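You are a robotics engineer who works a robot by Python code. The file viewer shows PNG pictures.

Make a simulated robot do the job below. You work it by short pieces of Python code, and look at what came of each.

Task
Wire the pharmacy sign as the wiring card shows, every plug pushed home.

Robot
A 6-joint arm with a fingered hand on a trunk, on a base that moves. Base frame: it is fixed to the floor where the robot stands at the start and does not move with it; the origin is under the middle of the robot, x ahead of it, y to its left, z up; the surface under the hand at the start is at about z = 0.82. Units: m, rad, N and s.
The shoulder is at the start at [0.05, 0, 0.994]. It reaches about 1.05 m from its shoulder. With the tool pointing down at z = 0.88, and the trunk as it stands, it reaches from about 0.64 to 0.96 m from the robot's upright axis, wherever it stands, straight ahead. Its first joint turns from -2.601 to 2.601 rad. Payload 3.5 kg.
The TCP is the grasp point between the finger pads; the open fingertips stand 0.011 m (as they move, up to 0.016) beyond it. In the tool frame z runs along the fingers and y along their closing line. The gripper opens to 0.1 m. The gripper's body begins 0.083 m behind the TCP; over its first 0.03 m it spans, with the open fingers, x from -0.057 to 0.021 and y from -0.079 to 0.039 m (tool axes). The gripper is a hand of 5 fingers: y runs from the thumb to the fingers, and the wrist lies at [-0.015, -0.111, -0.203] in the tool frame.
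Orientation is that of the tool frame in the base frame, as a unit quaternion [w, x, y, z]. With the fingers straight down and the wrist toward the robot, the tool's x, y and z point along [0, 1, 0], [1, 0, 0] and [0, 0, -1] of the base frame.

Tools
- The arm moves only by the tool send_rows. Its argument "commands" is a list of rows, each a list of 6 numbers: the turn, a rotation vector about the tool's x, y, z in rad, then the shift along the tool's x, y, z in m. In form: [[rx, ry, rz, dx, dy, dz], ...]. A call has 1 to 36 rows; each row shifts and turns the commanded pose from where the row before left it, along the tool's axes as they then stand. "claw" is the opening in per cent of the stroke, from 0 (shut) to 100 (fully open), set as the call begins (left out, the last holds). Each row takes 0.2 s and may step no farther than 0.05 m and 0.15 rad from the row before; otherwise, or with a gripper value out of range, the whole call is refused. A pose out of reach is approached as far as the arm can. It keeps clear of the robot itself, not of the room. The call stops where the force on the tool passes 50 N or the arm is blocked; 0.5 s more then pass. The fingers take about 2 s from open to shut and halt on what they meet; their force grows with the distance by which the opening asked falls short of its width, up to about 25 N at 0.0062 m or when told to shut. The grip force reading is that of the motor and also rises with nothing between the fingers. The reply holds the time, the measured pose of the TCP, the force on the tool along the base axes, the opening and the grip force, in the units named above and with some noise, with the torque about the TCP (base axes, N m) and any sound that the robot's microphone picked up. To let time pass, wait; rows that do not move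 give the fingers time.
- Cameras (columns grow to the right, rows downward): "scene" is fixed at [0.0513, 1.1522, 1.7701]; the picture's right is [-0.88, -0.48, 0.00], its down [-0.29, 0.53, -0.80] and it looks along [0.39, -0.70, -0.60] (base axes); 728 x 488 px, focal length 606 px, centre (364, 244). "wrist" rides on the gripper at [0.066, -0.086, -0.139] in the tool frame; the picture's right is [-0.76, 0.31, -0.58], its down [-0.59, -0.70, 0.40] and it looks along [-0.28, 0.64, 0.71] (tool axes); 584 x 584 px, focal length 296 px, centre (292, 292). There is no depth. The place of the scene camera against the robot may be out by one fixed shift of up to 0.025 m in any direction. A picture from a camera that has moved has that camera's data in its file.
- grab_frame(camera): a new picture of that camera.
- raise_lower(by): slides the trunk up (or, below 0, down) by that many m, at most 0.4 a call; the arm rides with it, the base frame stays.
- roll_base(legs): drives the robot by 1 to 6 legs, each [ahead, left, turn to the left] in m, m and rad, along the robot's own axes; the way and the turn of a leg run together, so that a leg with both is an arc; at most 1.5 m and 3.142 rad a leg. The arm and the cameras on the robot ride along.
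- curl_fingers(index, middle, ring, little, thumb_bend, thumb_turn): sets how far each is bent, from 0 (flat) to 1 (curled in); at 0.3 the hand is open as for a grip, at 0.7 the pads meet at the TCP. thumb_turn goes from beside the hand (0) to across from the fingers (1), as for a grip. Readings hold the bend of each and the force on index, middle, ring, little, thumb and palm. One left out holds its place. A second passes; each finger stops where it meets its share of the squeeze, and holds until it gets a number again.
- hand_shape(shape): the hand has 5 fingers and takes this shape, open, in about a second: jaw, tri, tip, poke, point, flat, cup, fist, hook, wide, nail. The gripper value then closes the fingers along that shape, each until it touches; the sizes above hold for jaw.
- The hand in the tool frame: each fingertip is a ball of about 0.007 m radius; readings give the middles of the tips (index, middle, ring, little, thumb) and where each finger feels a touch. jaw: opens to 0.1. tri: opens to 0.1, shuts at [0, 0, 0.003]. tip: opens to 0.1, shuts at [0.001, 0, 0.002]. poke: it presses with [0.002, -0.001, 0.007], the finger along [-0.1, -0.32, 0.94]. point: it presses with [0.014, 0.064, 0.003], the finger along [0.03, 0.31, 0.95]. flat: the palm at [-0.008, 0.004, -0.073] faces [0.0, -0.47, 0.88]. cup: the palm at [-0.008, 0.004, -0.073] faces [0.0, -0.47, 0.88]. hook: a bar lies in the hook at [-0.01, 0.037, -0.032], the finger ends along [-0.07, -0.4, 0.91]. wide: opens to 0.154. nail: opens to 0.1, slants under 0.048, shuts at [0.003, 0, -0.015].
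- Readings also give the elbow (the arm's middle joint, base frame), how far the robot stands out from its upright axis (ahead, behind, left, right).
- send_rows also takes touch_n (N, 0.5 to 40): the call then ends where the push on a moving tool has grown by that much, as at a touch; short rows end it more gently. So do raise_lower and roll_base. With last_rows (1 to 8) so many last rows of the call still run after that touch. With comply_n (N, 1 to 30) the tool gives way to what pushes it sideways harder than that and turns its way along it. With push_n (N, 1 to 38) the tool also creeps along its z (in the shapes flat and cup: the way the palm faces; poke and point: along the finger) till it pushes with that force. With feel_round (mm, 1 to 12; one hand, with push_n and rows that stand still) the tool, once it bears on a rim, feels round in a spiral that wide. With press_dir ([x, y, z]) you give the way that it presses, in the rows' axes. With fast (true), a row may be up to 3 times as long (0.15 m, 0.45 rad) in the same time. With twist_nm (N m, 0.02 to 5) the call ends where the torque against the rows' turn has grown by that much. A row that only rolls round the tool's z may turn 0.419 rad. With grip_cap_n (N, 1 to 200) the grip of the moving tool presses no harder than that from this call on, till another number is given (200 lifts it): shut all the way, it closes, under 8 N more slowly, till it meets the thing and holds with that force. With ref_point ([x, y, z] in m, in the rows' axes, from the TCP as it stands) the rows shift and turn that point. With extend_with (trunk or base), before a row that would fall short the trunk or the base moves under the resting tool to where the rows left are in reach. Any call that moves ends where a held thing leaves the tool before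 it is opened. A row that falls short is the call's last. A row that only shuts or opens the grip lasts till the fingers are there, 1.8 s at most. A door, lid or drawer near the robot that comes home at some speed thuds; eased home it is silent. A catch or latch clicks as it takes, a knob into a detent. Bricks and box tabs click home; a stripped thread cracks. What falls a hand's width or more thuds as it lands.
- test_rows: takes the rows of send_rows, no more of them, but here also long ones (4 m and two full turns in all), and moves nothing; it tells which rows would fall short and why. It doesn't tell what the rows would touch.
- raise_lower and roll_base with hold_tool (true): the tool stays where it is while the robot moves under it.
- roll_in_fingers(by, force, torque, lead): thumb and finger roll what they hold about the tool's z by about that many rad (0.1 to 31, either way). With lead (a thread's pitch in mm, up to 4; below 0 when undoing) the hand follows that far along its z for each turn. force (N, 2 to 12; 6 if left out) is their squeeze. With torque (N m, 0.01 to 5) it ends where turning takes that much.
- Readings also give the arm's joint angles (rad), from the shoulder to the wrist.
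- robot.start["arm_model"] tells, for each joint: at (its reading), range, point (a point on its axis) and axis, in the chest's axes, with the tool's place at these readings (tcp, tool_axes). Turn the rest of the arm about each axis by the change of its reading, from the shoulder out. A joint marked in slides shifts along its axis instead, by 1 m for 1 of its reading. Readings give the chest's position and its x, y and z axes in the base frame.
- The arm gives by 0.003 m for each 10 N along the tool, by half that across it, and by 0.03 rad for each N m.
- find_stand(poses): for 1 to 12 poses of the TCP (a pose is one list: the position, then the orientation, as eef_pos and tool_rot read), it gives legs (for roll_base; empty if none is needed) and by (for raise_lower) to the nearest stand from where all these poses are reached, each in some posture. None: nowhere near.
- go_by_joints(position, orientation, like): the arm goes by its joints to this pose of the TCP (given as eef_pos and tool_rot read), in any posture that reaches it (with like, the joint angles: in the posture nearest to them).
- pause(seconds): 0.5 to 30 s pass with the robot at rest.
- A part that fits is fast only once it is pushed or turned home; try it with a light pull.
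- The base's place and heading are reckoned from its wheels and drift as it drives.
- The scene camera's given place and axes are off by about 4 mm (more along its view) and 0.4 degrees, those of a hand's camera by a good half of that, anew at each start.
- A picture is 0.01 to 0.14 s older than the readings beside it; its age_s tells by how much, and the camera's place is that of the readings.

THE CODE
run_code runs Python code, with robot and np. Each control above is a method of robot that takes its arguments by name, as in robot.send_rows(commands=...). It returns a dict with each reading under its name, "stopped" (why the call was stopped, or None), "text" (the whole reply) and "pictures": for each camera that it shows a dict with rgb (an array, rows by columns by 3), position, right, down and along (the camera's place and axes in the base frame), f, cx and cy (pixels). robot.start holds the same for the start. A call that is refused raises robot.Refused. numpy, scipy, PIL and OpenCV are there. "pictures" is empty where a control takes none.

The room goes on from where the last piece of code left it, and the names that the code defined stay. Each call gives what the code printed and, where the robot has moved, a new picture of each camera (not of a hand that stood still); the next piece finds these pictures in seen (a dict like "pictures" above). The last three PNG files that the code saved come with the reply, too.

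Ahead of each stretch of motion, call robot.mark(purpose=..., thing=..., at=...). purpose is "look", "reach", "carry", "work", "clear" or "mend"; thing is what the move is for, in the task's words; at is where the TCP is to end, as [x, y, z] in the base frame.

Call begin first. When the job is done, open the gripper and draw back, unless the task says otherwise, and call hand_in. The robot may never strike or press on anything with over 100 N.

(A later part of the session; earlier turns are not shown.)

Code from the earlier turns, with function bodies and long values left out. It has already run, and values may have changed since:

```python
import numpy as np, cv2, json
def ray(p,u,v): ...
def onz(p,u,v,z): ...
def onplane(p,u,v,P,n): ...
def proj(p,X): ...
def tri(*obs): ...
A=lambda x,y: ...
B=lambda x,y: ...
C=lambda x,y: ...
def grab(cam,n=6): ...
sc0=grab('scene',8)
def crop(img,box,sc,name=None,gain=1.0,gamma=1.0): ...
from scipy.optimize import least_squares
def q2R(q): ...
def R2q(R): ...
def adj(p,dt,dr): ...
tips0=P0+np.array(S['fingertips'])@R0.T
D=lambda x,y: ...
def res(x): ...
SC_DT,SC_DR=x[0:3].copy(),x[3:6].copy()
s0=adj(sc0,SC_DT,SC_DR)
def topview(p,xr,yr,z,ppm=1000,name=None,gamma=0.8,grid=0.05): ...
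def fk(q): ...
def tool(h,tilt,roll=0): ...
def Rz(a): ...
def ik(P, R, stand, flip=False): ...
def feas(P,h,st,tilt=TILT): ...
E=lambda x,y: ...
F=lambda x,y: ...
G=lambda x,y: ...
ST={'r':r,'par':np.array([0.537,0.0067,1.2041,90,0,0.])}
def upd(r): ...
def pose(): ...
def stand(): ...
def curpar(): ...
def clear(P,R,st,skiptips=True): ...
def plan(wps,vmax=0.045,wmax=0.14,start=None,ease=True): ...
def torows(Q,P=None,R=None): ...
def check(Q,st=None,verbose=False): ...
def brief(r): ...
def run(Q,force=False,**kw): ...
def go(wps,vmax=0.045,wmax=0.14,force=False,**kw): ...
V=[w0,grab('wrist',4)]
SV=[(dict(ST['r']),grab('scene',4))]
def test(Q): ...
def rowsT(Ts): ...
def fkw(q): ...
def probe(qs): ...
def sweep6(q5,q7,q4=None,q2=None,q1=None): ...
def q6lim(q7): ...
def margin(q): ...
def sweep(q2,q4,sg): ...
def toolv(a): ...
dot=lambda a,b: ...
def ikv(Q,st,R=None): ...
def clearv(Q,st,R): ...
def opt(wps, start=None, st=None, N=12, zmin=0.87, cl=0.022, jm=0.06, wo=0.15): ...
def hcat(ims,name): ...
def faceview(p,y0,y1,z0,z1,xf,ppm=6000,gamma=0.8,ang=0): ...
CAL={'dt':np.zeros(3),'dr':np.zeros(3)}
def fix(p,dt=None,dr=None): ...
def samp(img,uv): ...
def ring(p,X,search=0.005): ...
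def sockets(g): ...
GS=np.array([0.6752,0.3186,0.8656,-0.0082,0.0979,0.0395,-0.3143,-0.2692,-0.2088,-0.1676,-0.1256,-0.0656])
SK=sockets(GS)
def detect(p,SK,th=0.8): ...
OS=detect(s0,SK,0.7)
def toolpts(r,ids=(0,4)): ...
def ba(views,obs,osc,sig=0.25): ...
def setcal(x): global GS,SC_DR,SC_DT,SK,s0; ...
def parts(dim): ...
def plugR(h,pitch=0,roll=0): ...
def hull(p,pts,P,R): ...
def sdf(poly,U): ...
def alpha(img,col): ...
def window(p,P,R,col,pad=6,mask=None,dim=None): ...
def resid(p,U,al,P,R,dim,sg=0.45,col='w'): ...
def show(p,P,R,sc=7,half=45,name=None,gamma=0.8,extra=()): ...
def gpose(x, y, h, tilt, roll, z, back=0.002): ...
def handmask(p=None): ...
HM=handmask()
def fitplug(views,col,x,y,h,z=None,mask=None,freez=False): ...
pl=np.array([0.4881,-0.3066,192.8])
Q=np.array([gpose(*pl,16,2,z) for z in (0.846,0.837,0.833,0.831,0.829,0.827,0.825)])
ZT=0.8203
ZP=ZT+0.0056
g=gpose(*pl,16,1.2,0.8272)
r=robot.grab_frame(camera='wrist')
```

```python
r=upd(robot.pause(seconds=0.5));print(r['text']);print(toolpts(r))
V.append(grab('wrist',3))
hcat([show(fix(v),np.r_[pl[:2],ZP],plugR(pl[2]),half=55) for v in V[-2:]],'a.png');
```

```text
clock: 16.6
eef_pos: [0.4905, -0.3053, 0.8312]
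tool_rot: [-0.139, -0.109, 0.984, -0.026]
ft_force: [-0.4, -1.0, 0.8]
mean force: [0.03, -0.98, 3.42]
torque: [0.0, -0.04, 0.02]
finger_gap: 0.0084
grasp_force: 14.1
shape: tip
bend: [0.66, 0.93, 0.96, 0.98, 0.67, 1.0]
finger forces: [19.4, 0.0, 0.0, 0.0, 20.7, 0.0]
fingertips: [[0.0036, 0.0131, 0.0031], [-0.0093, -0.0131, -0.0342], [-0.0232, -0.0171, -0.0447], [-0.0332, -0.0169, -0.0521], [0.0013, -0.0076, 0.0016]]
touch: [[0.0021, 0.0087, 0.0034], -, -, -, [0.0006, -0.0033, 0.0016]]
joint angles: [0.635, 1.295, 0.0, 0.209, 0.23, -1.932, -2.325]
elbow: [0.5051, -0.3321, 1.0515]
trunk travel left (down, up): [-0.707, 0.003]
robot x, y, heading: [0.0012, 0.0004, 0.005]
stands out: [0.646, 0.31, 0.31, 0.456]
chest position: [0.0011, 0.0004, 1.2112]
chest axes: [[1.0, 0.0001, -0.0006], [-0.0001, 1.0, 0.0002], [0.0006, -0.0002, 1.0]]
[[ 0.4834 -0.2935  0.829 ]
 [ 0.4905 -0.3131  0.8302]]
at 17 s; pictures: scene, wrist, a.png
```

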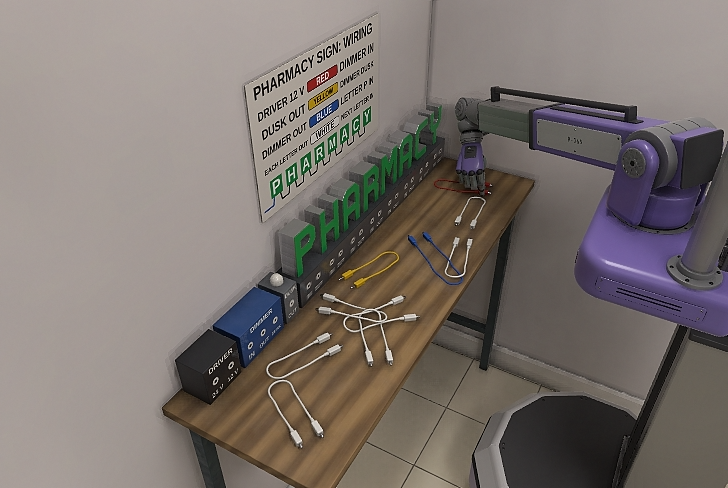

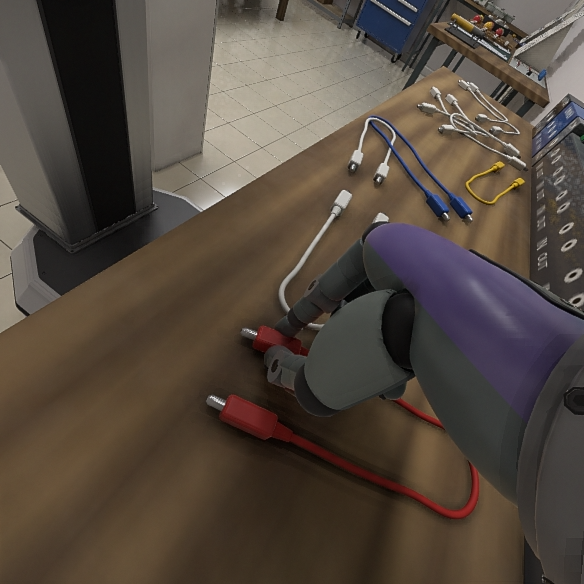

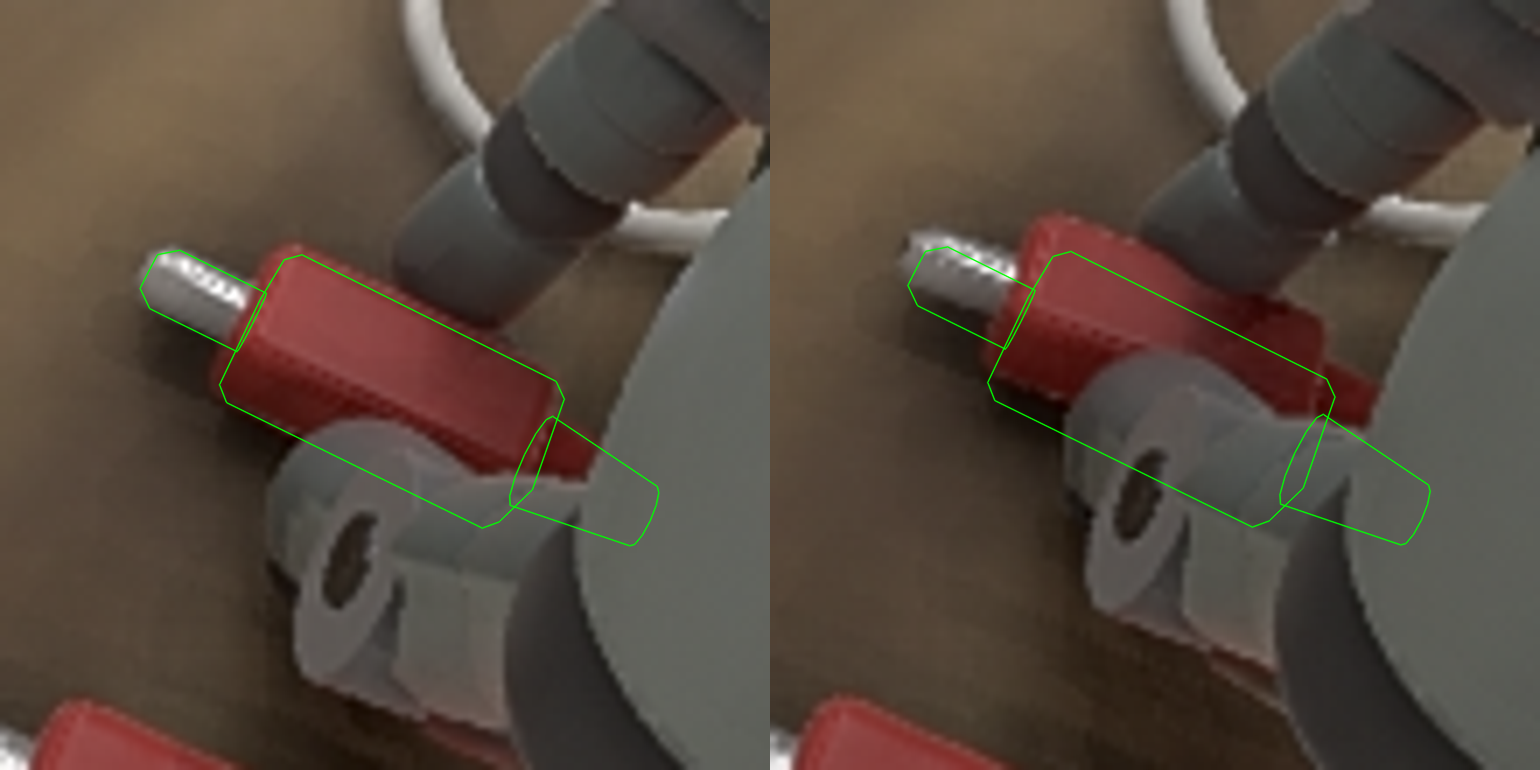

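```python
ZT=0.8207;ZP=ZT+0.0056
p=curpar()
robot.mark(purpose="carry",thing="red lead, first plug",at=[0.65,0.587,0.868])
a=p.copy();a[2]+=0.022;a[5]=2.5
Q=np.vstack([plan([a],vmax=0.015),opt([(0.53,-0.25,0.95,125,8,0),(0.53,-0.17,1.23,50,14,0)],start=a,zmin=0.853,jm=0.035,cl=0.015,N=16)])
check(Q,verbose=True);t=test(Q)
if 'every row' in t['text']:
    r=run(Q);print(r['text']);V.append(grab('wrist',3));SV.append((dict(ST['r']),grab('scene',3)))
    crop(SV[-1][1]['rgb'],(400,30,560,250),5,'a.png',gamma=0.8)
    crop(V[-1]['rgb'],(215,290,335,410),8,'b.png',gamma=0.8)
```

```text
rows 22 margin -0.214 joint 3 row 21 clear (0.0111, 'side', 13) row 0 max joint step 0.18
[  0.49   -0.305   0.842 192.812  16.215   1.848] [ 0.63  1.31  0.    0.2   0.23 -1.94 -2.32] (0.0111, 'side', 13)
[  0.49   -0.305   0.853 192.812  16.215   2.5  ] [ 0.63  1.33  0.    0.2   0.22 -1.95 -2.31] (0.0132, 'side', 13)
[  0.496  -0.297   0.856 188.127  15.037   3.066] [ 0.63  1.33  0.    0.19  0.27 -1.91 -2.24] (0.016, 'side', 13)
[  0.506  -0.286   0.862 180.244  13.167   3.628] [ 0.64  1.34  0.    0.18  0.35 -1.86 -2.12] (0.0186, 'side', 13)
[  0.515  -0.278   0.872 172.309  11.428   3.906] [ 0.65  1.36  0.    0.17  0.42 -1.8  -2.01] (0.0204, 'side', 13)
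[  0.525  -0.273   0.883 164.344   9.843   4.086] [ 0.65  1.38  0.    0.16  0.48 -1.73 -1.9 ] (0.0232, 'side', 13)
[  0.535  -0.269   0.898 156.353   8.436   4.295] [ 0.66  1.4   0.    0.14  0.52 -1.67 -1.78] (0.0279, 'side', 13)
[  0.544  -0.266   0.914 148.342   7.248   4.639] [ 0.65  1.42  0.    0.13  0.55 -1.6  -1.66] (0.0349, 'side', 13)
[  0.554  -0.264   0.932 140.323   6.315   5.206] [ 0.65  1.45  0.    0.12  0.56 -1.54 -1.53] (0.0442, 'side', 13)
[  0.564  -0.262   0.953 132.318   5.665   6.06 ] [ 0.64  1.49  0.    0.11  0.55 -1.48 -1.39] (0.0551, 'side', 13)
[  0.574  -0.26    0.975 124.353   5.269   7.225] [ 0.62  1.53  0.    0.1   0.52 -1.43 -1.23] (0.0558, 'letters', 6)
[  0.584  -0.259   1.    116.434   5.022   8.639] [ 0.6   1.58  0.    0.1   0.47 -1.4  -1.06] (0.0556, 'letters', 5)
[  0.595  -0.257   1.029 108.549   4.862  10.201] [ 0.57  1.63  0.    0.1   0.41 -1.4  -0.88] (0.0621, 'letters', 5)
[  0.607  -0.255   1.062 100.688   4.814  11.806] [ 0.54  1.69  0.    0.1   0.35 -1.41 -0.7 ] (0.0747, 'letters', 0)
[ 0.617 -0.252  1.097 92.836  4.943 13.258] [ 0.52  1.75  0.    0.11  0.28 -1.44 -0.52] (0.0847, 'back', 3)
[ 0.624 -0.248  1.132 84.996  5.351 14.225] [ 0.49  1.81  0.    0.12  0.23 -1.47 -0.35] (0.076, 'back', 3)
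[ 0.625 -0.24   1.165 77.217  6.143 14.381] [ 0.48  1.87  0.    0.12  0.18 -1.5  -0.19] (0.0747, 'back', 3)
[ 0.617 -0.229  1.194 69.717  7.406 13.142] [ 0.46  1.92  0.    0.11  0.15 -1.51 -0.03] (0.0854, 'back', 3)
[ 0.599 -0.214  1.214 62.752  9.131 10.419] [ 0.45  1.97  0.    0.08  0.11 -1.5   0.11] (0.1071, 'back', 2)
[ 0.572 -0.195  1.225 56.475 11.209  6.35 ] [ 0.43  2.02  0.    0.03  0.07 -1.46  0.24] (0.1379, 'back', 2)
[ 0.545 -0.179  1.229 52.012 13.035  2.283] [ 0.41  2.06  0.   -0.02  0.03 -1.42  0.34] (0.1686, 'back', 2)
[ 0.53 -0.17  1.23 50.   14.   -0.  ] [ 0.39  2.08  0.   -0.04  0.   -1.39  0.39] (0.1857, 'back', 2)
would fall short: row 21, 22 (row 21: joint 3 at its end (1 is at the shoulder); short by 0.012 m and 0.035 rad; the last pose is in reach with the trunk moved by -0.1 m; with extend_with the robot looks for a place from which the rows are in reach)
fingertips at the last pose, as now bent (base frame): [[0.543, -0.175, 1.227], [0.51, -0.174, 1.261], [0.496, -0.184, 1.267], [0.489, -0.193, 1.272], [0.525, -0.163, 1.228]]
at 17 s; pictures: scene, wrist
```

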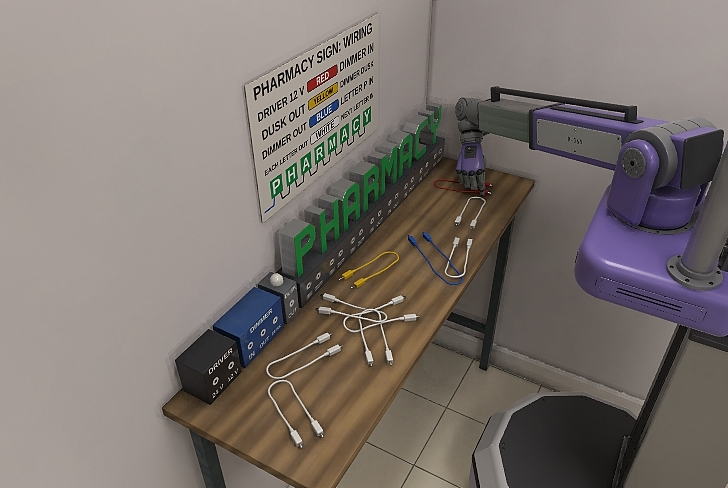

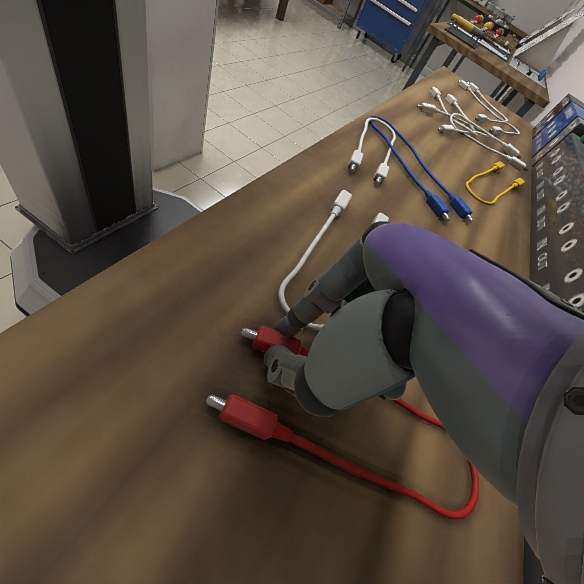

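```python
def ok(Q):
    t=robot.test_rows(commands=torows(Q[:36]))['text']
    if 'every row' not in t: print(t[:400])
    return 'every row' in t
Q=np.vstack([plan([a],vmax=0.015),opt([(0.545,-0.26,0.95,130,7,3),(0.585,-0.21,1.23,62,14,0)],start=a,zmin=0.853,jm=0.035,cl=0.015,N=16)])
if check(Q) and ok(Q):
    r=run(Q);print(r['text']);V.append(grab('wrist',3));SV.append((dict(ST['r']),grab('scene',3)))
    crop(SV[-1][1]['rgb'],(390,30,550,250),5,'a.png',gamma=0.8)
    crop(V[-1]['rgb'],(215,290,335,410),8,'b.png',gamma=0.8)
```

```text
rows 20 margin 0.033 joint 2 row 7 clear (0.0111, 'side', 13) row 0 max joint step 0.19
rows 20 margin 0.033 joint 2 row 7 clear (0.0111, 'side', 13) row 0 max joint step 0.19
t 21.2 stop: None | pose [ 0.586  -0.2104  1.2286] [61.9 14.1  0. ] F [-0.1, 0.6, 0.0] gap 0.0089 grip 11.2 ff 18.1 18.2 {}
clock: 21.2
eef_pos: [0.586, -0.2104, 1.2286]
tool_rot: [-0.063, 0.851, 0.51, 0.105]
ft_force: [-0.1, 0.6, 0.0]
torque: [0.01, 0.01, -0.01]
finger_gap: 0.0089
grasp_force: 11.2
shape: tip
bend: [0.65, 1.0, 1.0, 1.0, 0.7, 1.0]
finger forces: [18.1, 0.0, 0.1, 0.1, 18.2, 0.0]
fingertips: [[0.0007, 0.0132, 0.003], [-0.0079, -0.0162, -0.0502], [-0.0227, -0.019, -0.0551], [-0.0326, -0.0166, -0.0626], [0.0021, -0.0072, 0.0018]]
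touch: [[0.0013, 0.01, 0.003], -, -, -, [0.0024, -0.0019, 0.0022]]
joint angles: [0.483, 2.0, 0.0, 0.026, 0.195, -1.342, 0.11]
elbow: [0.376, -0.1726, 1.3796]
joints allow a turn about the tool's z of: [1.396, -1.047]
trunk travel left (down, up): [-0.707, 0.003]
robot x, y, heading: [0.0012, 0.0004, 0.005]
stands out: [0.62, 0.31, 0.31, 0.31]
chest position: [0.0009, 0.0008, 1.2112]
chest axes: [[1.0, 0.0, -0.0004], [0.0, 1.0, -0.0002], [0.0004, 0.0002, 1.0]]
at 24 s; pictures: scene, wrist, a.png, b.png
```

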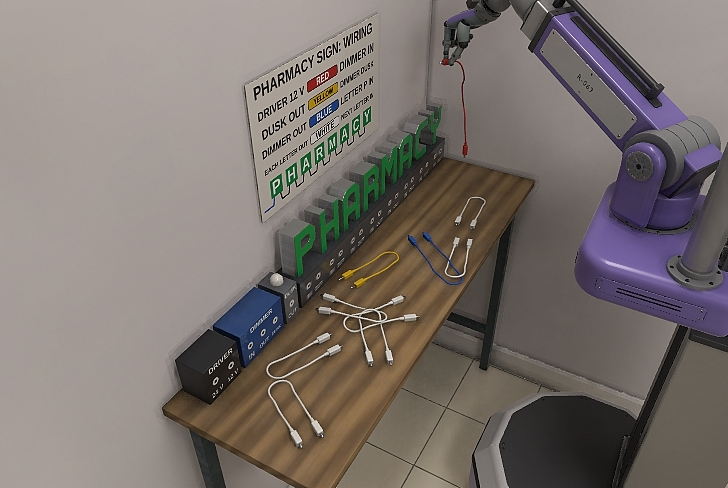

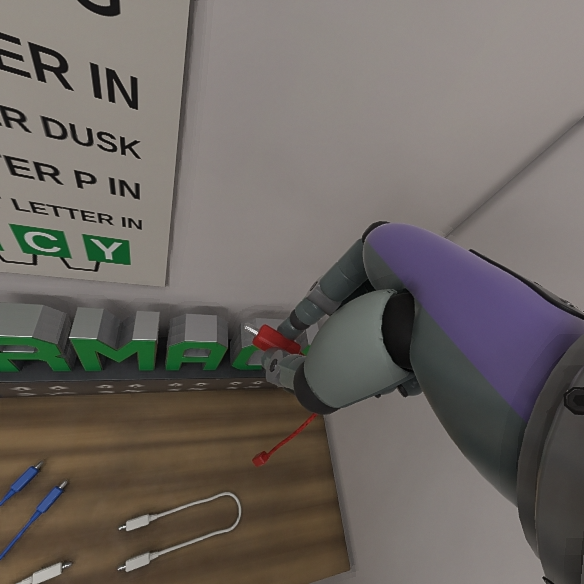

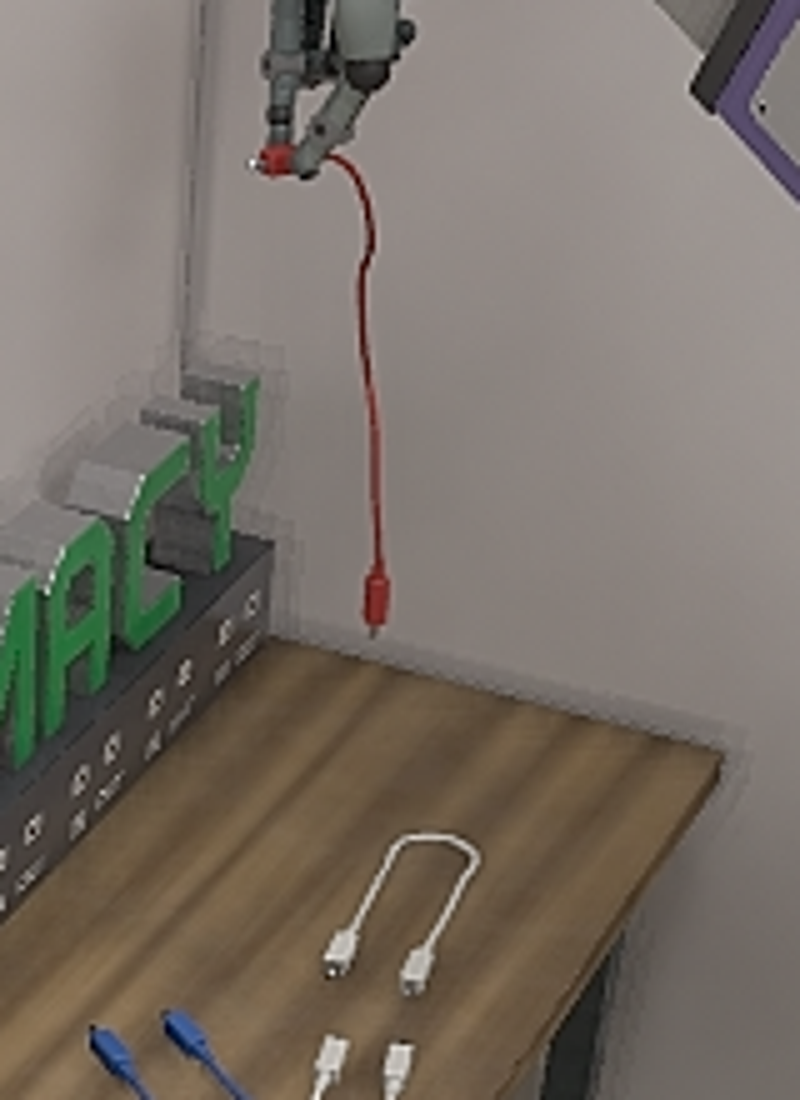

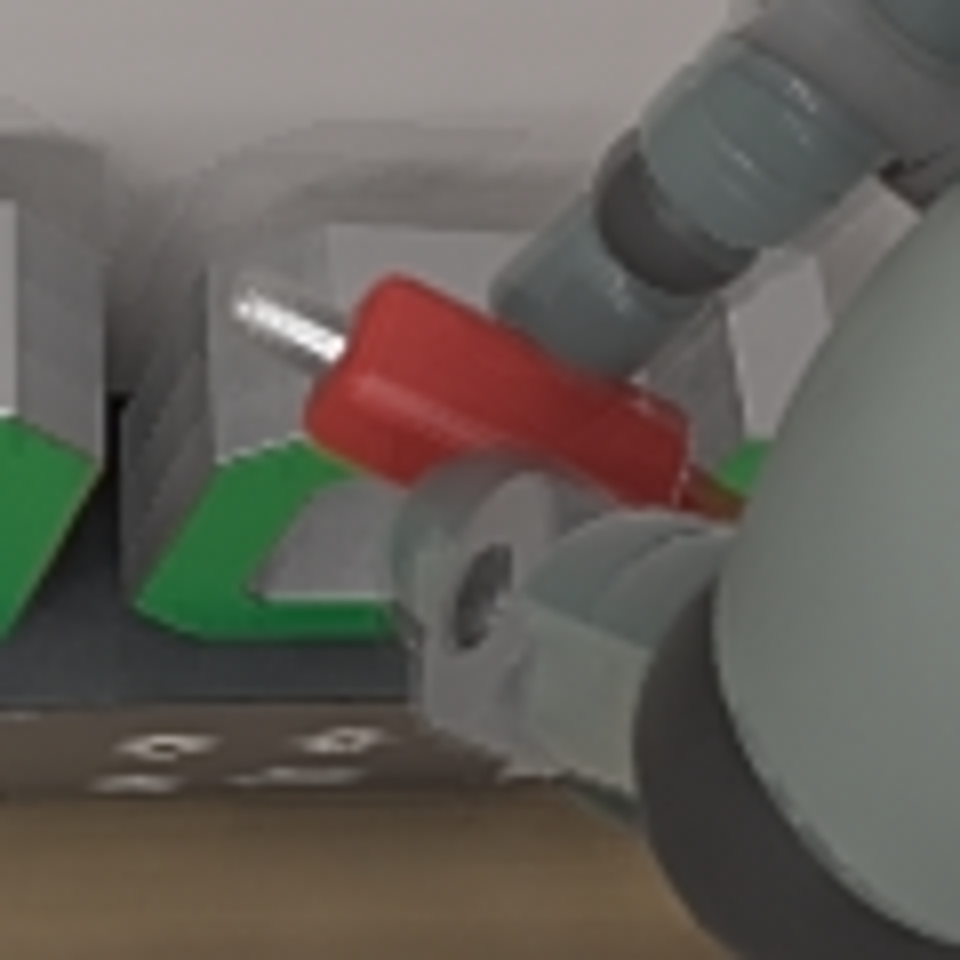

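```python
print('hanging tip',tri((adj(SV[-1][1],SC_DT,SC_DR),390+374/5,30+637/5),(fix(V[-1]),258,462)))
init={'WA1':(0.468,0.604,153),'WA2':(0.49,0.642,153),'WB1':(0.543,0.426,250),'WB2':(0.58,0.408,250),'WC1':(0.623,0.336,12),'WC2':(0.637,0.294,0),'WD1':(0.47,0.41,142),'WD2':(0.433,0.385,142),'WE1':(0.447,0.265,228),'WE2':(0.495,0.225,240),'WG1':(0.496,-0.136,97),'WG2':(0.454,-0.14,97),'WF1':(0.464,-0.044,-80),'WF2':(0.432,-0.055,-76),'Y1':(0.6025,0.2154,73),'Y2':(0.642,0.203,78),'B1':(0.566,0.003,-37),'B2':(0.539,-0.029,-35)}
PLG={}
for n,(x_,y_,h_) in init.items():
    col={'W':'w','Y':'y','B':'b'}[n[0]]
    vs=[s0]+[v for v in (fix(V[0]),fix(V[1])) if (np.abs(proj(v,[x_,y_,ZP])-292)<280).all()]
    f_,e_=fitplug(vs,col,x_,y_,h_);PLG[n]=f_[:3];print(n,f_,e_,len(vs))
def mg(n,st,tilt,roll=0):
    g=gpose(*PLG[n],tilt,roll,0.83);q=ikv(g[None],st)[0];m=margin(q);return m
for st in [(-0.05,0.2),(-0.05,0.25),(-0.08,0.2),(-0.08,0.25),(-0.02,0.22)]:
    s4=(*st,0,1.211)
    print(st,' '.join('%s %.2f/%d'%(n,*mg(n,s4,22)) for n in PLG))
    print('    ',' '.join('%s %.2f/%d'%(n,*margin(ikv(np.r_[SK[n]-[dx,0,0],0,22,0][None],s4)[0])) for n,dx in [('12V',0.015),('Yin',0.015),('Ain',0.09)]))
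```

```text
hanging tip (array([ 0.5434, -0.2783,  0.9385]), [0.001, 0.001])
WA1 [  0.4708   0.6026 151.2042   0.8263] 0.176 1
WA2 [  0.4915   0.6393 150.7565   0.8263] 0.169 1
WB1 [  0.5434   0.428  243.0378   0.8263] 0.259 2
WB2 [  0.5809   0.4093 242.4591   0.8263] 0.24 2
WC1 [0.6244 0.3409 1.7299 0.8263] 0.427 2
WC2 [0.6385 0.2964 7.0653 0.8263] 0.361 2
WD1 [  0.4729   0.4031 131.2599   0.8263] 0.201 1
WD2 [  0.4362   0.3833 128.0138   0.8263] 0.18 1
WE1 [  0.4471   0.2608 219.0391   0.8263] 0.164 1
WE2 [  0.4968   0.2286 239.6858   0.8263] 0.272 2
WG1 [ 0.496  -0.1355 96.5581  0.8263] 0.136 3
WG2 [ 0.4542 -0.1404 96.8811  0.8263] 0.137 3
WF1 [  0.464   -0.044  -80.0614   0.8263] 0.153 3
WF2 [  0.4319  -0.0549 -76.1763   0.8263] 0.142 3
Y1 [ 0.6024  0.215  72.3459  0.8263] 0.143 3
Y2 [ 0.6422  0.2021 72.3481  0.8263] 0.153 3
B1 [  0.5663   0.0032 -37.5824   0.8263] 0.118 3
B2 [  0.5392  -0.0292 -35.0465   0.8263] 0.111 3
(-0.05, 0.2) WA1 0.57/1 WA2 0.59/1 WB1 0.01/5 WB2 -0.01/5 WC1 0.58/1 WC2 0.57/1 WD1 0.08/3 WD2 -0.13/3 WE1 0.10/5 WE2 0.00/5 WG1 0.36/2 WG2 0.30/2 WF1 0.09/6 WF2 0.16/6 Y1 0.15/3 Y2 0.34/3 B1 0.54/6 B2 0.44/3
     12V 0.17/3 Yin 0.34/3 Ain 0.20/3
(-0.05, 0.25) WA1 0.48/3 WA2 0.58/1 WB1 0.00/5 WB2 -0.02/5 WC1 0.57/1 WC2 0.53/3 WD1 0.06/3 WD2 -0.14/3 WE1 0.08/5 WE2 -0.00/5 WG1 0.30/2 WG2 0.25/2 WF1 0.16/6 WF2 0.23/6 Y1 0.18/3 Y2 0.37/3 B1 0.58/1 B2 0.49/3
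     12V 0.33/3 Yin 0.18/3 Ain 0.20/3
(-0.08, 0.2) WA1 0.59/1 WA2 0.60/1 WB1 -0.00/5 WB2 -0.02/5 WC1 0.60/1 WC2 0.59/1 WD1 0.22/3 WD2 0.00/3 WE1 0.08/5 WE2 -0.01/5 WG1 0.41/2 WG2 0.33/2 WF1 0.09/6 WF2 0.15/6 Y1 0.29/3 Y2 0.48/3 B1 0.55/6 B2 0.57/1
     12V 0.06/3 Yin 0.23/3 Ain 0.35/3
(-0.08, 0.25) WA1 0.58/1 WA2 0.59/1 WB1 -0.01/5 WB2 -0.03/5 WC1 0.59/1 WC2 0.58/1 WD1 0.20/3 WD2 -0.01/3 WE1 0.06/5 WE2 -0.01/5 WG1 0.34/2 WG2 0.28/2 WF1 0.16/6 WF2 0.22/6 Y1 0.32/3 Y2 0.51/3 B1 0.59/1 B2 0.58/1
     12V 0.21/3 Yin 0.07/3 Ain 0.34/3
(-0.02, 0.22) WA1 0.42/3 WA2 0.57/1 WB1 0.02/5 WB2 0.00/5 WC1 0.51/3 WC2 0.44/3 WD1 -0.07/3 WD2 -0.27/3 WE1 0.10/5 WE2 0.02/5 WG1 0.30/2 WG2 0.25/2 WF1 0.12/6 WF2 0.19/6 Y1 0.02/3 Y2 0.21/3 B1 0.45/3 B2 0.32/3
     12V 0.35/3 Yin 0.39/3 Ain 0.06/3
at 24 s; pictures: none, as the robot has not moved
```

```python
r=upd(robot.roll_base(legs=[[-0.065,0.225,0.0]]));brief(r);print(r['text'])
V2=[grab('wrist',3)]
print(stand())
```

```text
t 26.0 stop: None | pose [0.5198 0.0145 1.2289] [62.  14.   0.1] F [0.1, 0.6, -1.1] gap 0.0069 grip 11.0 ff 11.4 11.3 {}
clock: 26.0
eef_pos: [0.5198, 0.0145, 1.2289]
tool_rot: [-0.063, 0.851, 0.511, 0.104]
ft_force: [0.1, 0.6, -1.1]
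torque: [0.01, -0.02, -0.03]
finger_gap: 0.0069
grasp_force: 11.0
shape: tip
bend: [0.66, 1.0, 1.0, 1.0, 0.69, 1.0]
finger forces: [11.4, 0.0, 0.0, 0.0, 11.3, 0.0]
fingertips: [[0.001, 0.0116, 0.0031], [-0.0083, -0.0162, -0.0487], [-0.0225, -0.0194, -0.0558], [-0.0326, -0.0166, -0.0626], [0.0006, -0.0089, 0.0028]]
touch: [[0.0014, 0.0081, 0.0035], -, -, -, [0.0012, -0.0033, 0.0025]]
joint angles: [0.483, 1.998, 0.0, 0.026, 0.195, -1.342, 0.108]
elbow: [0.3089, 0.0505, 1.381]
trunk travel left (down, up): [-0.707, 0.003]
robot x, y, heading: [-0.0706, 0.2261, 0.001]
stands out: [0.62, 0.337, 0.316, 0.318]
chest position: [-0.0661, 0.2251, 1.2115]
chest axes: [[1.0, 0.0005, -0.0004], [-0.0005, 1.0, -0.0003], [0.0004, 0.0003, 1.0]]
(-0.0661, 0.2251, np.float64(0.0004999999583333395), 1.2115)
at 29 s; pictures: scene, wrist
```

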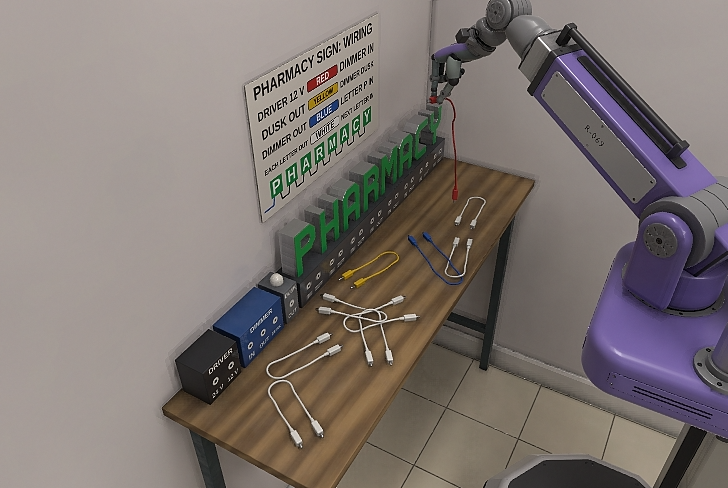

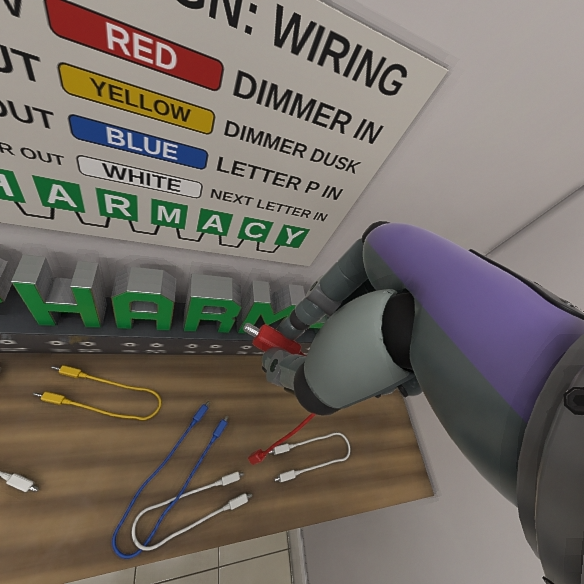

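```python
Q=opt([(0.56,0.3,1.19,30,16,0),(0.56,0.555,1.135,0,16,0)])
if check(Q) and ok(Q):
    r=run(Q);print(r['touch'],r['fingertips']);V2.append(grab('wrist',3));SV2=[(dict(ST['r']),grab('scene',3))]
    crop(SV2[-1][1]['rgb'],(170,150,390,450),4,'a.png',gamma=0.8)
```

```text
rows 14 margin 0.061 joint 3 row 2 clear (0.1449, 'back', 12) row 13 max joint step 0.19
rows 14 margin 0.061 joint 3 row 2 clear (0.1449, 'back', 12) row 13 max joint step 0.19
t 32.8 stop: None | pose [0.5593 0.5555 1.1348] [ 0.1 15.7  0.2] F [0.5, -0.3, 0.4] gap 0.0093 grip 11.6 ff 9.6 9.7 {}
[[0.0011, 0.0089, 0.0034], None, None, None, [0.0011, -0.0032, 0.0022]] [[0.0012, 0.0141, 0.0036], [-0.0083, -0.0163, -0.0502], [-0.0225, -0.0194, -0.0558], [-0.0326, -0.0166, -0.0626], [0.0004, -0.0077, 0.0021]]
at 35 s; pictures: scene, wrist, a.png
```

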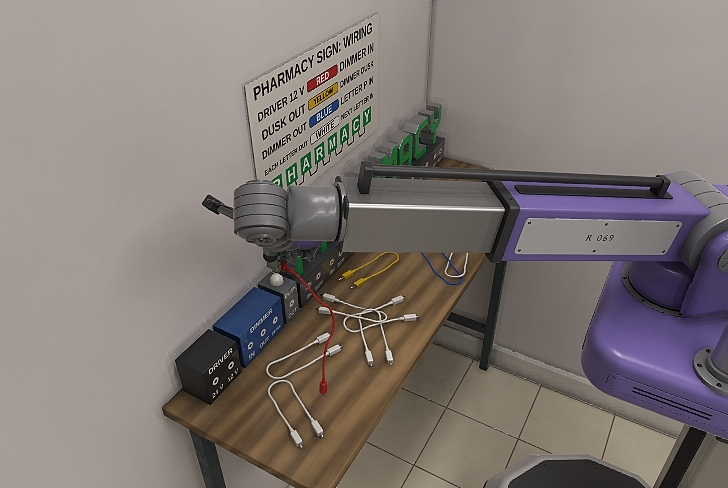

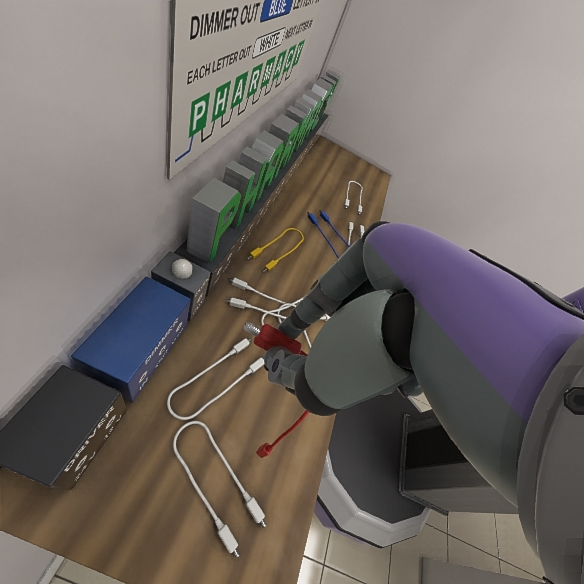

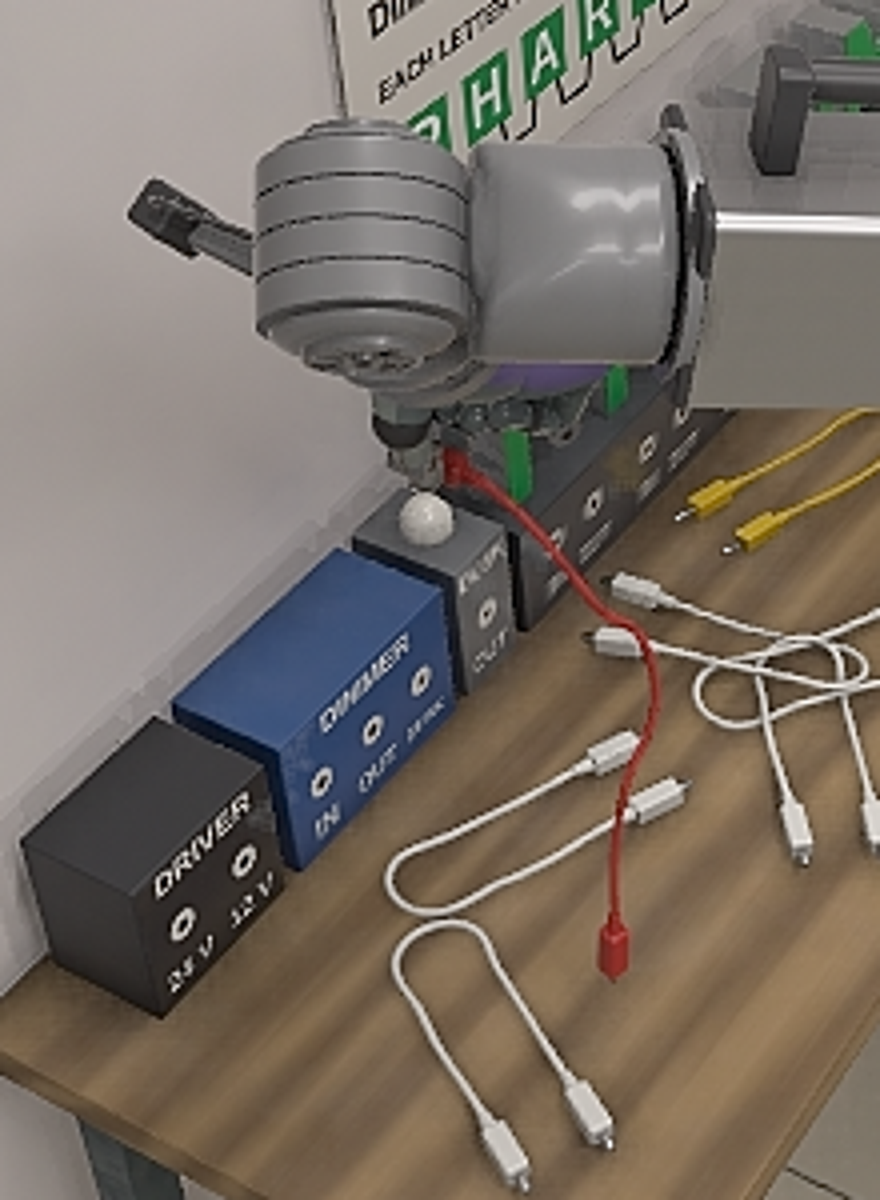

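```python
def handmask2():
    m=np.zeros((584,584),np.uint8)
    cv2.fillPoly(m,[np.array([(261,364),(265,352),(277,345),(290,348),(303,353),(310,343),(318,330),(305,330),(294,340),(284,336),(275,328),(283,316),(300,293),(325,265),(362,235),(375,220),(584,220),(584,584),(520,584),(515,505),(440,430),(416,395),(340,415),(312,418),(295,398),(268,385)],np.int32)],1)
    return cv2.dilate(m,np.ones((3,3),np.uint8)).astype(bool)
HM2=handmask2()
for v in V2:
    p=fix(v)
    for n,a_ in PLG.items():
        uv=proj(p,[a_[0],a_[1],ZP])
        if (np.abs(uv-292)<275).all() and not HM2[int(uv[1]),int(uv[0])]:
            f_,e_=fitplug([p],{'W':'w','Y':'y','B':'b'}[n[0]],*a_,mask=HM2);print(n,a_,f_[:3]-a_,e_)
    d=detect(p,SK,0.7);print({k:(np.round((ring(p,SK[k])[2]-SK[k])[1:]*1000,1).tolist(),round(c,2)) for k,(uv,c) in d.items()})
print('hanging tip',tri((adj(SV2[-1][1],SC_DT,SC_DR),170+613/4,150+980/4),(fix(V2[-1]),262,454)))
```

```text
WE2 [  0.4968   0.2286 239.6858] [0.0001 0.0025 0.6767] 0.123
WG1 [ 0.496  -0.1355 96.5581] [ 0.0001  0.0038 -0.0967] 0.142
WG2 [ 0.4542 -0.1404 96.8811] [ 0.0001  0.0036 -0.0438] 0.147
WF1 [  0.464   -0.044  -80.0614] [0.0002 0.0029 0.2201] 0.139
WF2 [  0.4319  -0.0549 -76.1763] [ 0.0002  0.003  -0.0718] 0.126
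Y1 [ 0.6024  0.215  72.3459] [ 0.0002  0.0046 -0.0433] 0.109
Y2 [ 0.6422  0.2021 72.3481] [ 0.0003  0.0045 -0.3273] 0.114
B1 [  0.5663   0.0032 -37.5824] [ 0.0002  0.004  -0.3201] 0.102
B2 [  0.5392  -0.0292 -35.0465] [ 0.0004  0.0038 -0.6525] 0.087
{'Hin': ([4.4, 1.2], 0.93), 'Hout': ([4.4, 0.8], 0.91), 'Ain': ([4.4, 1.3], 0.87), 'Aout': ([4.5, 1.3], 0.92), 'Rin': ([4.7, 1.0], 0.91), 'Rout': ([4.8, 1.4], 0.9), 'Min': ([4.6, 0.5], 0.91)}
WA1 [  0.4708   0.6026 151.2042] [-0.0034  0.0075 -1.1282] 0.137
WA2 [  0.4915   0.6393 150.7565] [-0.003   0.0074 -0.454 ] 0.117
WB1 [  0.5434   0.428  243.0378] [-0.0022  0.0019  0.8994] 0.137
WB2 [  0.5809   0.4093 242.4591] [-0.0019  0.0021  1.9507] 0.133
WC1 [0.6244 0.3409 1.7299] [-0.0041 -0.0021 12.348 ] 0.153
WC2 [0.6385 0.2964 7.0653] [-0.002   0.0003 -6.2511] 0.205
WG1 [ 0.496  -0.1355 96.5581] [-0.0021  0.0005  1.8201] 0.203
WG2 [ 0.4542 -0.1404 96.8811] [-0.002   0.0006 -0.1523] 0.204
WF1 [  0.464   -0.044  -80.0614] [-0.0037  0.0059 -4.4909] 0.229
WF2 [  0.4319  -0.0549 -76.1763] [-0.0055  0.0004 10.7556] 0.211
Y1 [ 0.6024  0.215  72.3459] [-0.0026  0.0004 -2.3945] 0.105
Y2 [ 0.6422  0.2021 72.3481] [-0.0022  0.0015 -2.5868] 0.119
B1 [  0.5663   0.0032 -37.5824] [-0.003   0.0035 -3.331 ] 0.082
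B2 [  0.5392  -0.0292 -35.0465] [-0.0016  0.0022 -4.6415] 0.084
{'Pin': ([1.7, -4.4], 0.73), 'Pout': ([1.7, -4.2], 0.74)}
hanging tip (array([0.4892, 0.5526, 0.8521]), [0.0008, 0.0008])
at 35 s; pictures: none, as the robot has not moved
```

```python
Q=plan([(0.557,0.548,1.10,0,16,0),(0.555,0.505,1.06,0,16,0),(0.56,0.475,1.0,0,16,0),(0.575,0.51,0.92,0,16,0),(0.59,0.59,0.872,0,16,0)],vmax=0.03)
if check(Q) and ok(Q):
    r=run(Q);print(r['touch'],r['fingertips']);V2.append(grab('wrist',3));SV2.append((dict(ST['r']),grab('scene',3)))
    crop(V2[-1]['rgb'],(120,230,340,450),5,'a.png',gamma=0.8)
```

```text
rows 13 margin 0.093 joint 5 row 0 clear (0.0654, 'table', 5) row 12 max joint step 0.05
rows 13 margin 0.093 joint 5 row 0 clear (0.0654, 'table', 5) row 12 max joint step 0.05
t 38.3 stop: None | pose [0.5919 0.5889 0.8723] [ 0.1 16.3 -0.4] F [0.2, -0.9, 0.7] gap 0.0058 grip 11.6 ff 11.3 11.1 {}
[[0.0006, 0.0076, 0.0029], None, None, None, [0.0014, -0.0041, 0.0031]] [[0.0014, 0.0126, 0.0035], [-0.0083, -0.0163, -0.0502], [-0.0225, -0.0194, -0.0558], [-0.0326, -0.0166, -0.0626], [0.0005, -0.0087, 0.0027]]
at 39 s; pictures: scene, wrist, a.png
```

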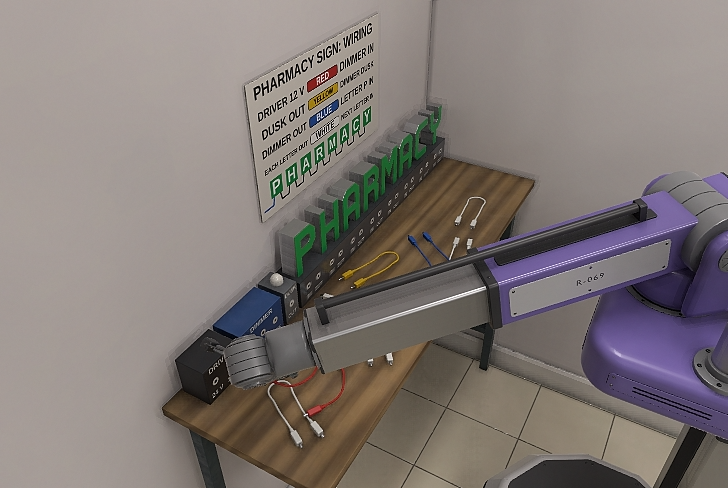

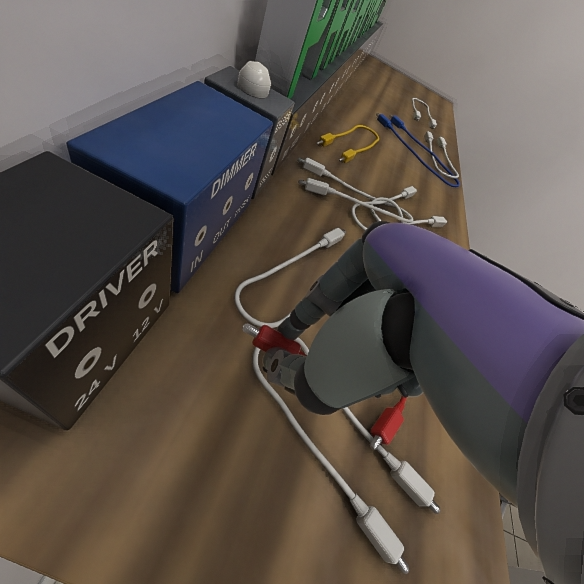

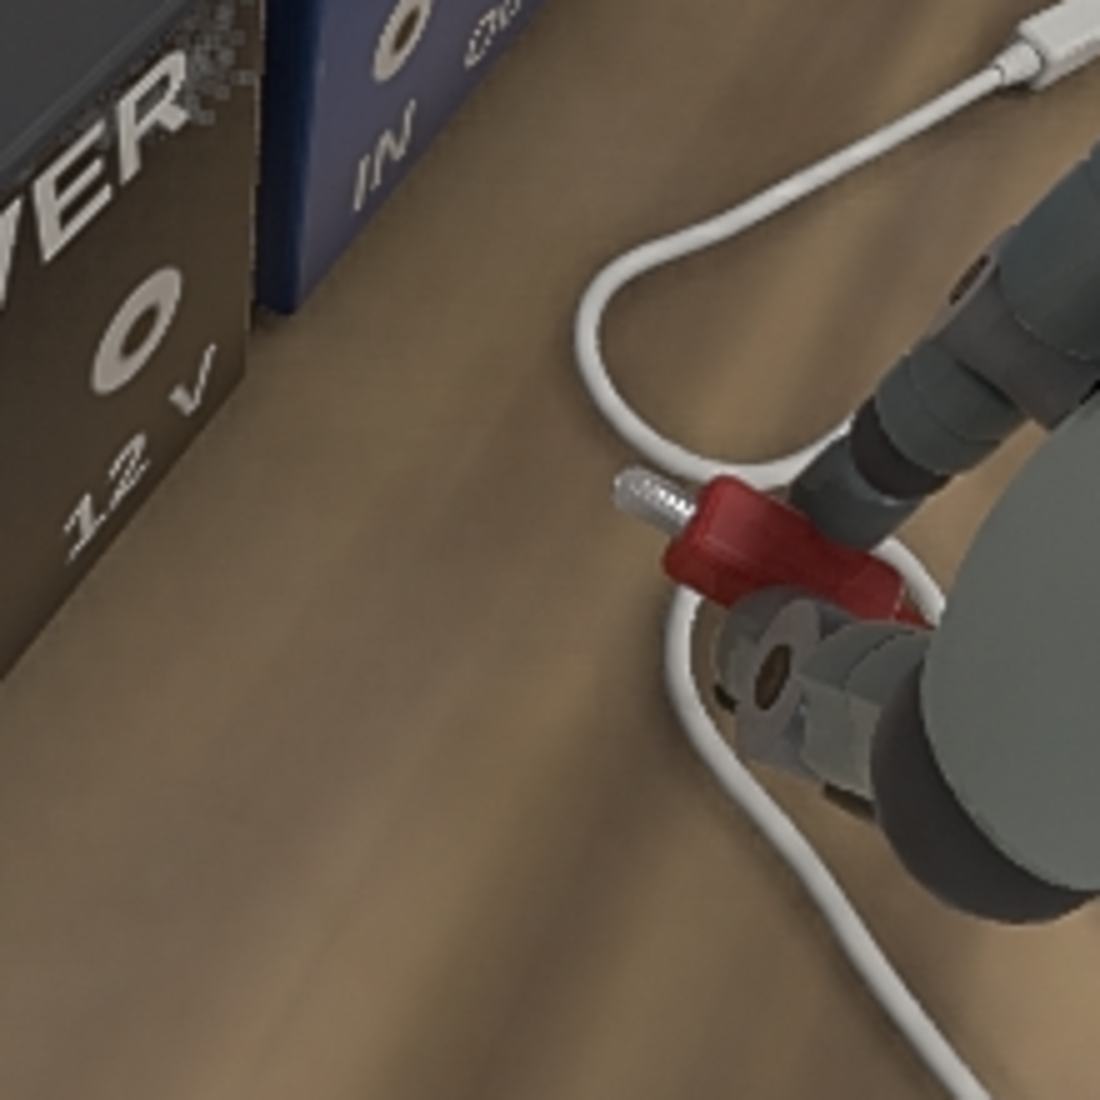

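```python
COL=lambda n:{'W':'w','Y':'y','B':'b','R':'r'}[n[0]]
PLG['R1']=np.array([0.4881,-0.3066,193]);PLG['R2']=np.array([0.4977,-0.347,193]);PLG['WC1'][2]=12;PLG['WC2'][2]=2
def plugobs(v,mask,names,sh=(0,0),maxd=0.62):
    p=fix(v);out={}
    for n in names:
        a_=PLG[n]+[sh[0],sh[1],0];X=np.r_[a_[:2],ZP];uv=proj(p,X)
        if (X-p['position'])@p['along']<0.05 or np.linalg.norm(X-p['position'])>maxd: continue
        if (np.abs(uv-292)<272).all() and not mask[int(uv[1])-14:int(uv[1])+14,int(uv[0])-14:int(uv[0])+14].any():
            f_,e_=fitplug([p],COL(n),*a_,mask=mask)
            if e_<0.16 and abs(f_[2]-a_[2])<6: out[n]=proj(p,np.r_[f_[:2],ZP])
    return out
HM0=np.zeros((584,584),bool);HM0[215:,215:]=True;HM0[480:,:300]=False
VB=[]
for i in (0,1,3,4,5,6,9):
    v=V[i];VB.append(dict(v=v,k=0,s={n:o[0] for n,o in detect(fix(v),SK,0.88).items()},p=plugobs(v,HM0 if i==0 else (HM|HM2),[n for n in PLG if i<7 or n[0]!='R'])))
SKd={n:X+[0,0.004,0] for n,X in SK.items()}
for v in V2: VB.append(dict(v=v,k=1,s={n:o[0] for n,o in detect(fix(v),SKd,0.86).items()},p=plugobs(v,HM2,[n for n in PLG if n[0]!='R'],(-0.001,0.004))))
for b in VB: print(list(b['s']),list(b['p']))
PN=list(PLG);DRIFT=np.array([0,0.004,0.])
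def drift(X,d):
    c=np.array([0.6,0.2,0]);return (np.asarray(X)-c)@Rz(d[2]).T+c+[d[0],d[1],0]
PS={}
for n in PN:
    f_,e_=fitplug([s0],COL(n),*PLG[n])
    if e_<0.3: PS[n]=proj(s0,np.r_[f_[:2],ZP])
def ba2(x0=None):
    nv=len(VB);o0=28+2*len(PN)
    def f(x):
        s=adj(sc0,x[0:3],x[3:6]);K=sockets(x[12:24]);zp=x[27];PP={n:np.r_[x[28+2*i:30+2*i],zp] for i,n in enumerate(PN)}
        rr=[x[0:3]/0.015,x[3:6]/0.005,x[6:9]/0.0015,x[9:12]/0.003,[(zp-0.8265)/0.0005],(x[28:o0]-np.concatenate([PLG[n][:2] for n in PN]))/0.02]
        for i,b in enumerate(VB):
            e=x[o0+6*i:o0+6+6*i];p=adj(fix(b['v'],x[6:9],x[9:12]),e[:3],e[3:]);rr+=[e[:3]/0.0005,e[3:]/0.0015];d=x[24:27]*b['k']
            if b['s']: rr+=[((proj(p,drift([K[n] for n in b['s']],d))-list(b['s'].values()))/0.2).ravel()]
            if b['p']: rr+=[((proj(p,drift([PP[n] for n in b['p']],d))-list(b['p'].values()))/0.45).ravel()]
        rr+=[((proj(s,[K[n] for n in OS])-[o[0] for o in OS.values()])/0.2).ravel(),((proj(s,[PP[n] for n in PS])-list(PS.values()))/0.45).ravel()]
        rr+=[(proj(s,tips0[0])-(407.5,101.9))/1.0,(proj(s,tips0[4])-(455.4,113.1))/1.0]
        return np.concatenate(rr)
    o=least_squares(f,np.r_[SC_DT,SC_DR,CAL['dt'],CAL['dr'],GS,DRIFT,ZP,np.concatenate([PLG[n][:2] for n in PN]),np.zeros(6*nv)],x_scale=0.001,loss='soft_l1',f_scale=2)
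    sd=np.sqrt(np.diag(np.linalg.inv(o.jac.T@o.jac)));print('rms',np.sqrt(np.mean(o.fun**2)),'max',np.abs(o.fun).max())
    print(o.x[:28]);print(sd[:28]);print(o.x[o0:].reshape(-1,6)*1000);return o.x
xb=ba2()
```

```text
['Pout', 'Hin', 'Hout', 'Ain', 'Aout', 'Rin', 'Rout', 'Min', 'Mout', 'A2in'] ['WG2', 'WF1', 'WF2', 'Y1', 'Y2', 'B1', 'B2']
['dOUT', 'duskOUT', 'Pin', 'Pout', 'Hin', 'Hout', 'Ain', 'Aout', 'Rin', 'Rout', 'Min', 'Mout', 'Yin', 'Yout'] ['WG1', 'WG2', 'WF1', 'WF2', 'Y1', 'Y2', 'B1', 'B2', 'R1', 'R2']
['Aout', 'Rin', 'Rout', 'Min', 'Mout', 'A2in', 'A2out', 'Cin', 'Yout'] ['WG1', 'B1', 'B2', 'R1', 'R2']
['Aout', 'Rin', 'Rout', 'Min', 'Mout', 'A2in', 'A2out', 'Cin', 'Yout'] ['WG1', 'B1', 'B2', 'R1', 'R2']
['Ain', 'Aout', 'Rin', 'Rout'] ['R2']
['Ain', 'Aout'] ['B1', 'B2']
[] ['WG1', 'WG2', 'B1', 'B2']
['Hin', 'Hout', 'Ain', 'Aout', 'Rin', 'Rout', 'Min'] ['WG1', 'WG2', 'WF1', 'WF2', 'Y1', 'Y2', 'B1', 'B2']
[] ['WA1', 'WA2', 'WB2', 'WC1']
['24V', '12V', 'dIN', 'dOUT', 'dDUSK'] []
rms 0.41108459475311554 max 3.392273182503042
[ 0.0073  0.0061 -0.0062  0.0044 -0.0013  0.0047 -0.      0.0004 -0.0006 -0.003  -0.0017  0.0022  0.6745  0.3188  0.8641 -0.0088  0.0981  0.04   -0.315
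 -0.2701 -0.2101 -0.1681 -0.1263 -0.0658  0.0003  0.0043  0.0003  0.8265]
[0.0034 0.002  0.003  0.0013 0.0027 0.0018 0.0005 0.0006 0.0006 0.0012 0.0012 0.0012 0.001  0.0008 0.0005 0.0017 0.0001 0.0001 0.0006 0.0005 0.0005 0.0004
 0.0005 0.0004 0.0012 0.0011 0.0013 0.0005]
[[-0.2178  0.0595  0.3162 -0.3357  0.135   0.4752]
 [-0.012  -0.2278 -0.0021 -0.5935 -0.6951 -0.0067]
 [ 0.2018  0.043  -0.1517  0.2606  0.0477 -0.8405]
 [ 0.3274  0.1031 -0.162   0.5005 -0.1737 -0.7214]
 [-0.06   -0.3875  0.1247 -0.2864 -0.1021 -1.6682]
 [-0.0602  0.3259 -0.0046 -0.3369  0.6401  1.5113]
 [-0.1242  0.0567 -0.1149  0.1822  0.6266  0.3454]
 [-0.1057 -0.0285 -0.0213 -0.4525  0.4183 -0.317 ]
 [ 0.2722 -0.0144 -0.1417  0.1952 -1.1925  0.6176]
 [-0.1595  0.0429  0.2098 -0.5765  0.1177  0.1464]]
at 39 s; pictures: none, as the robot has not moved
```

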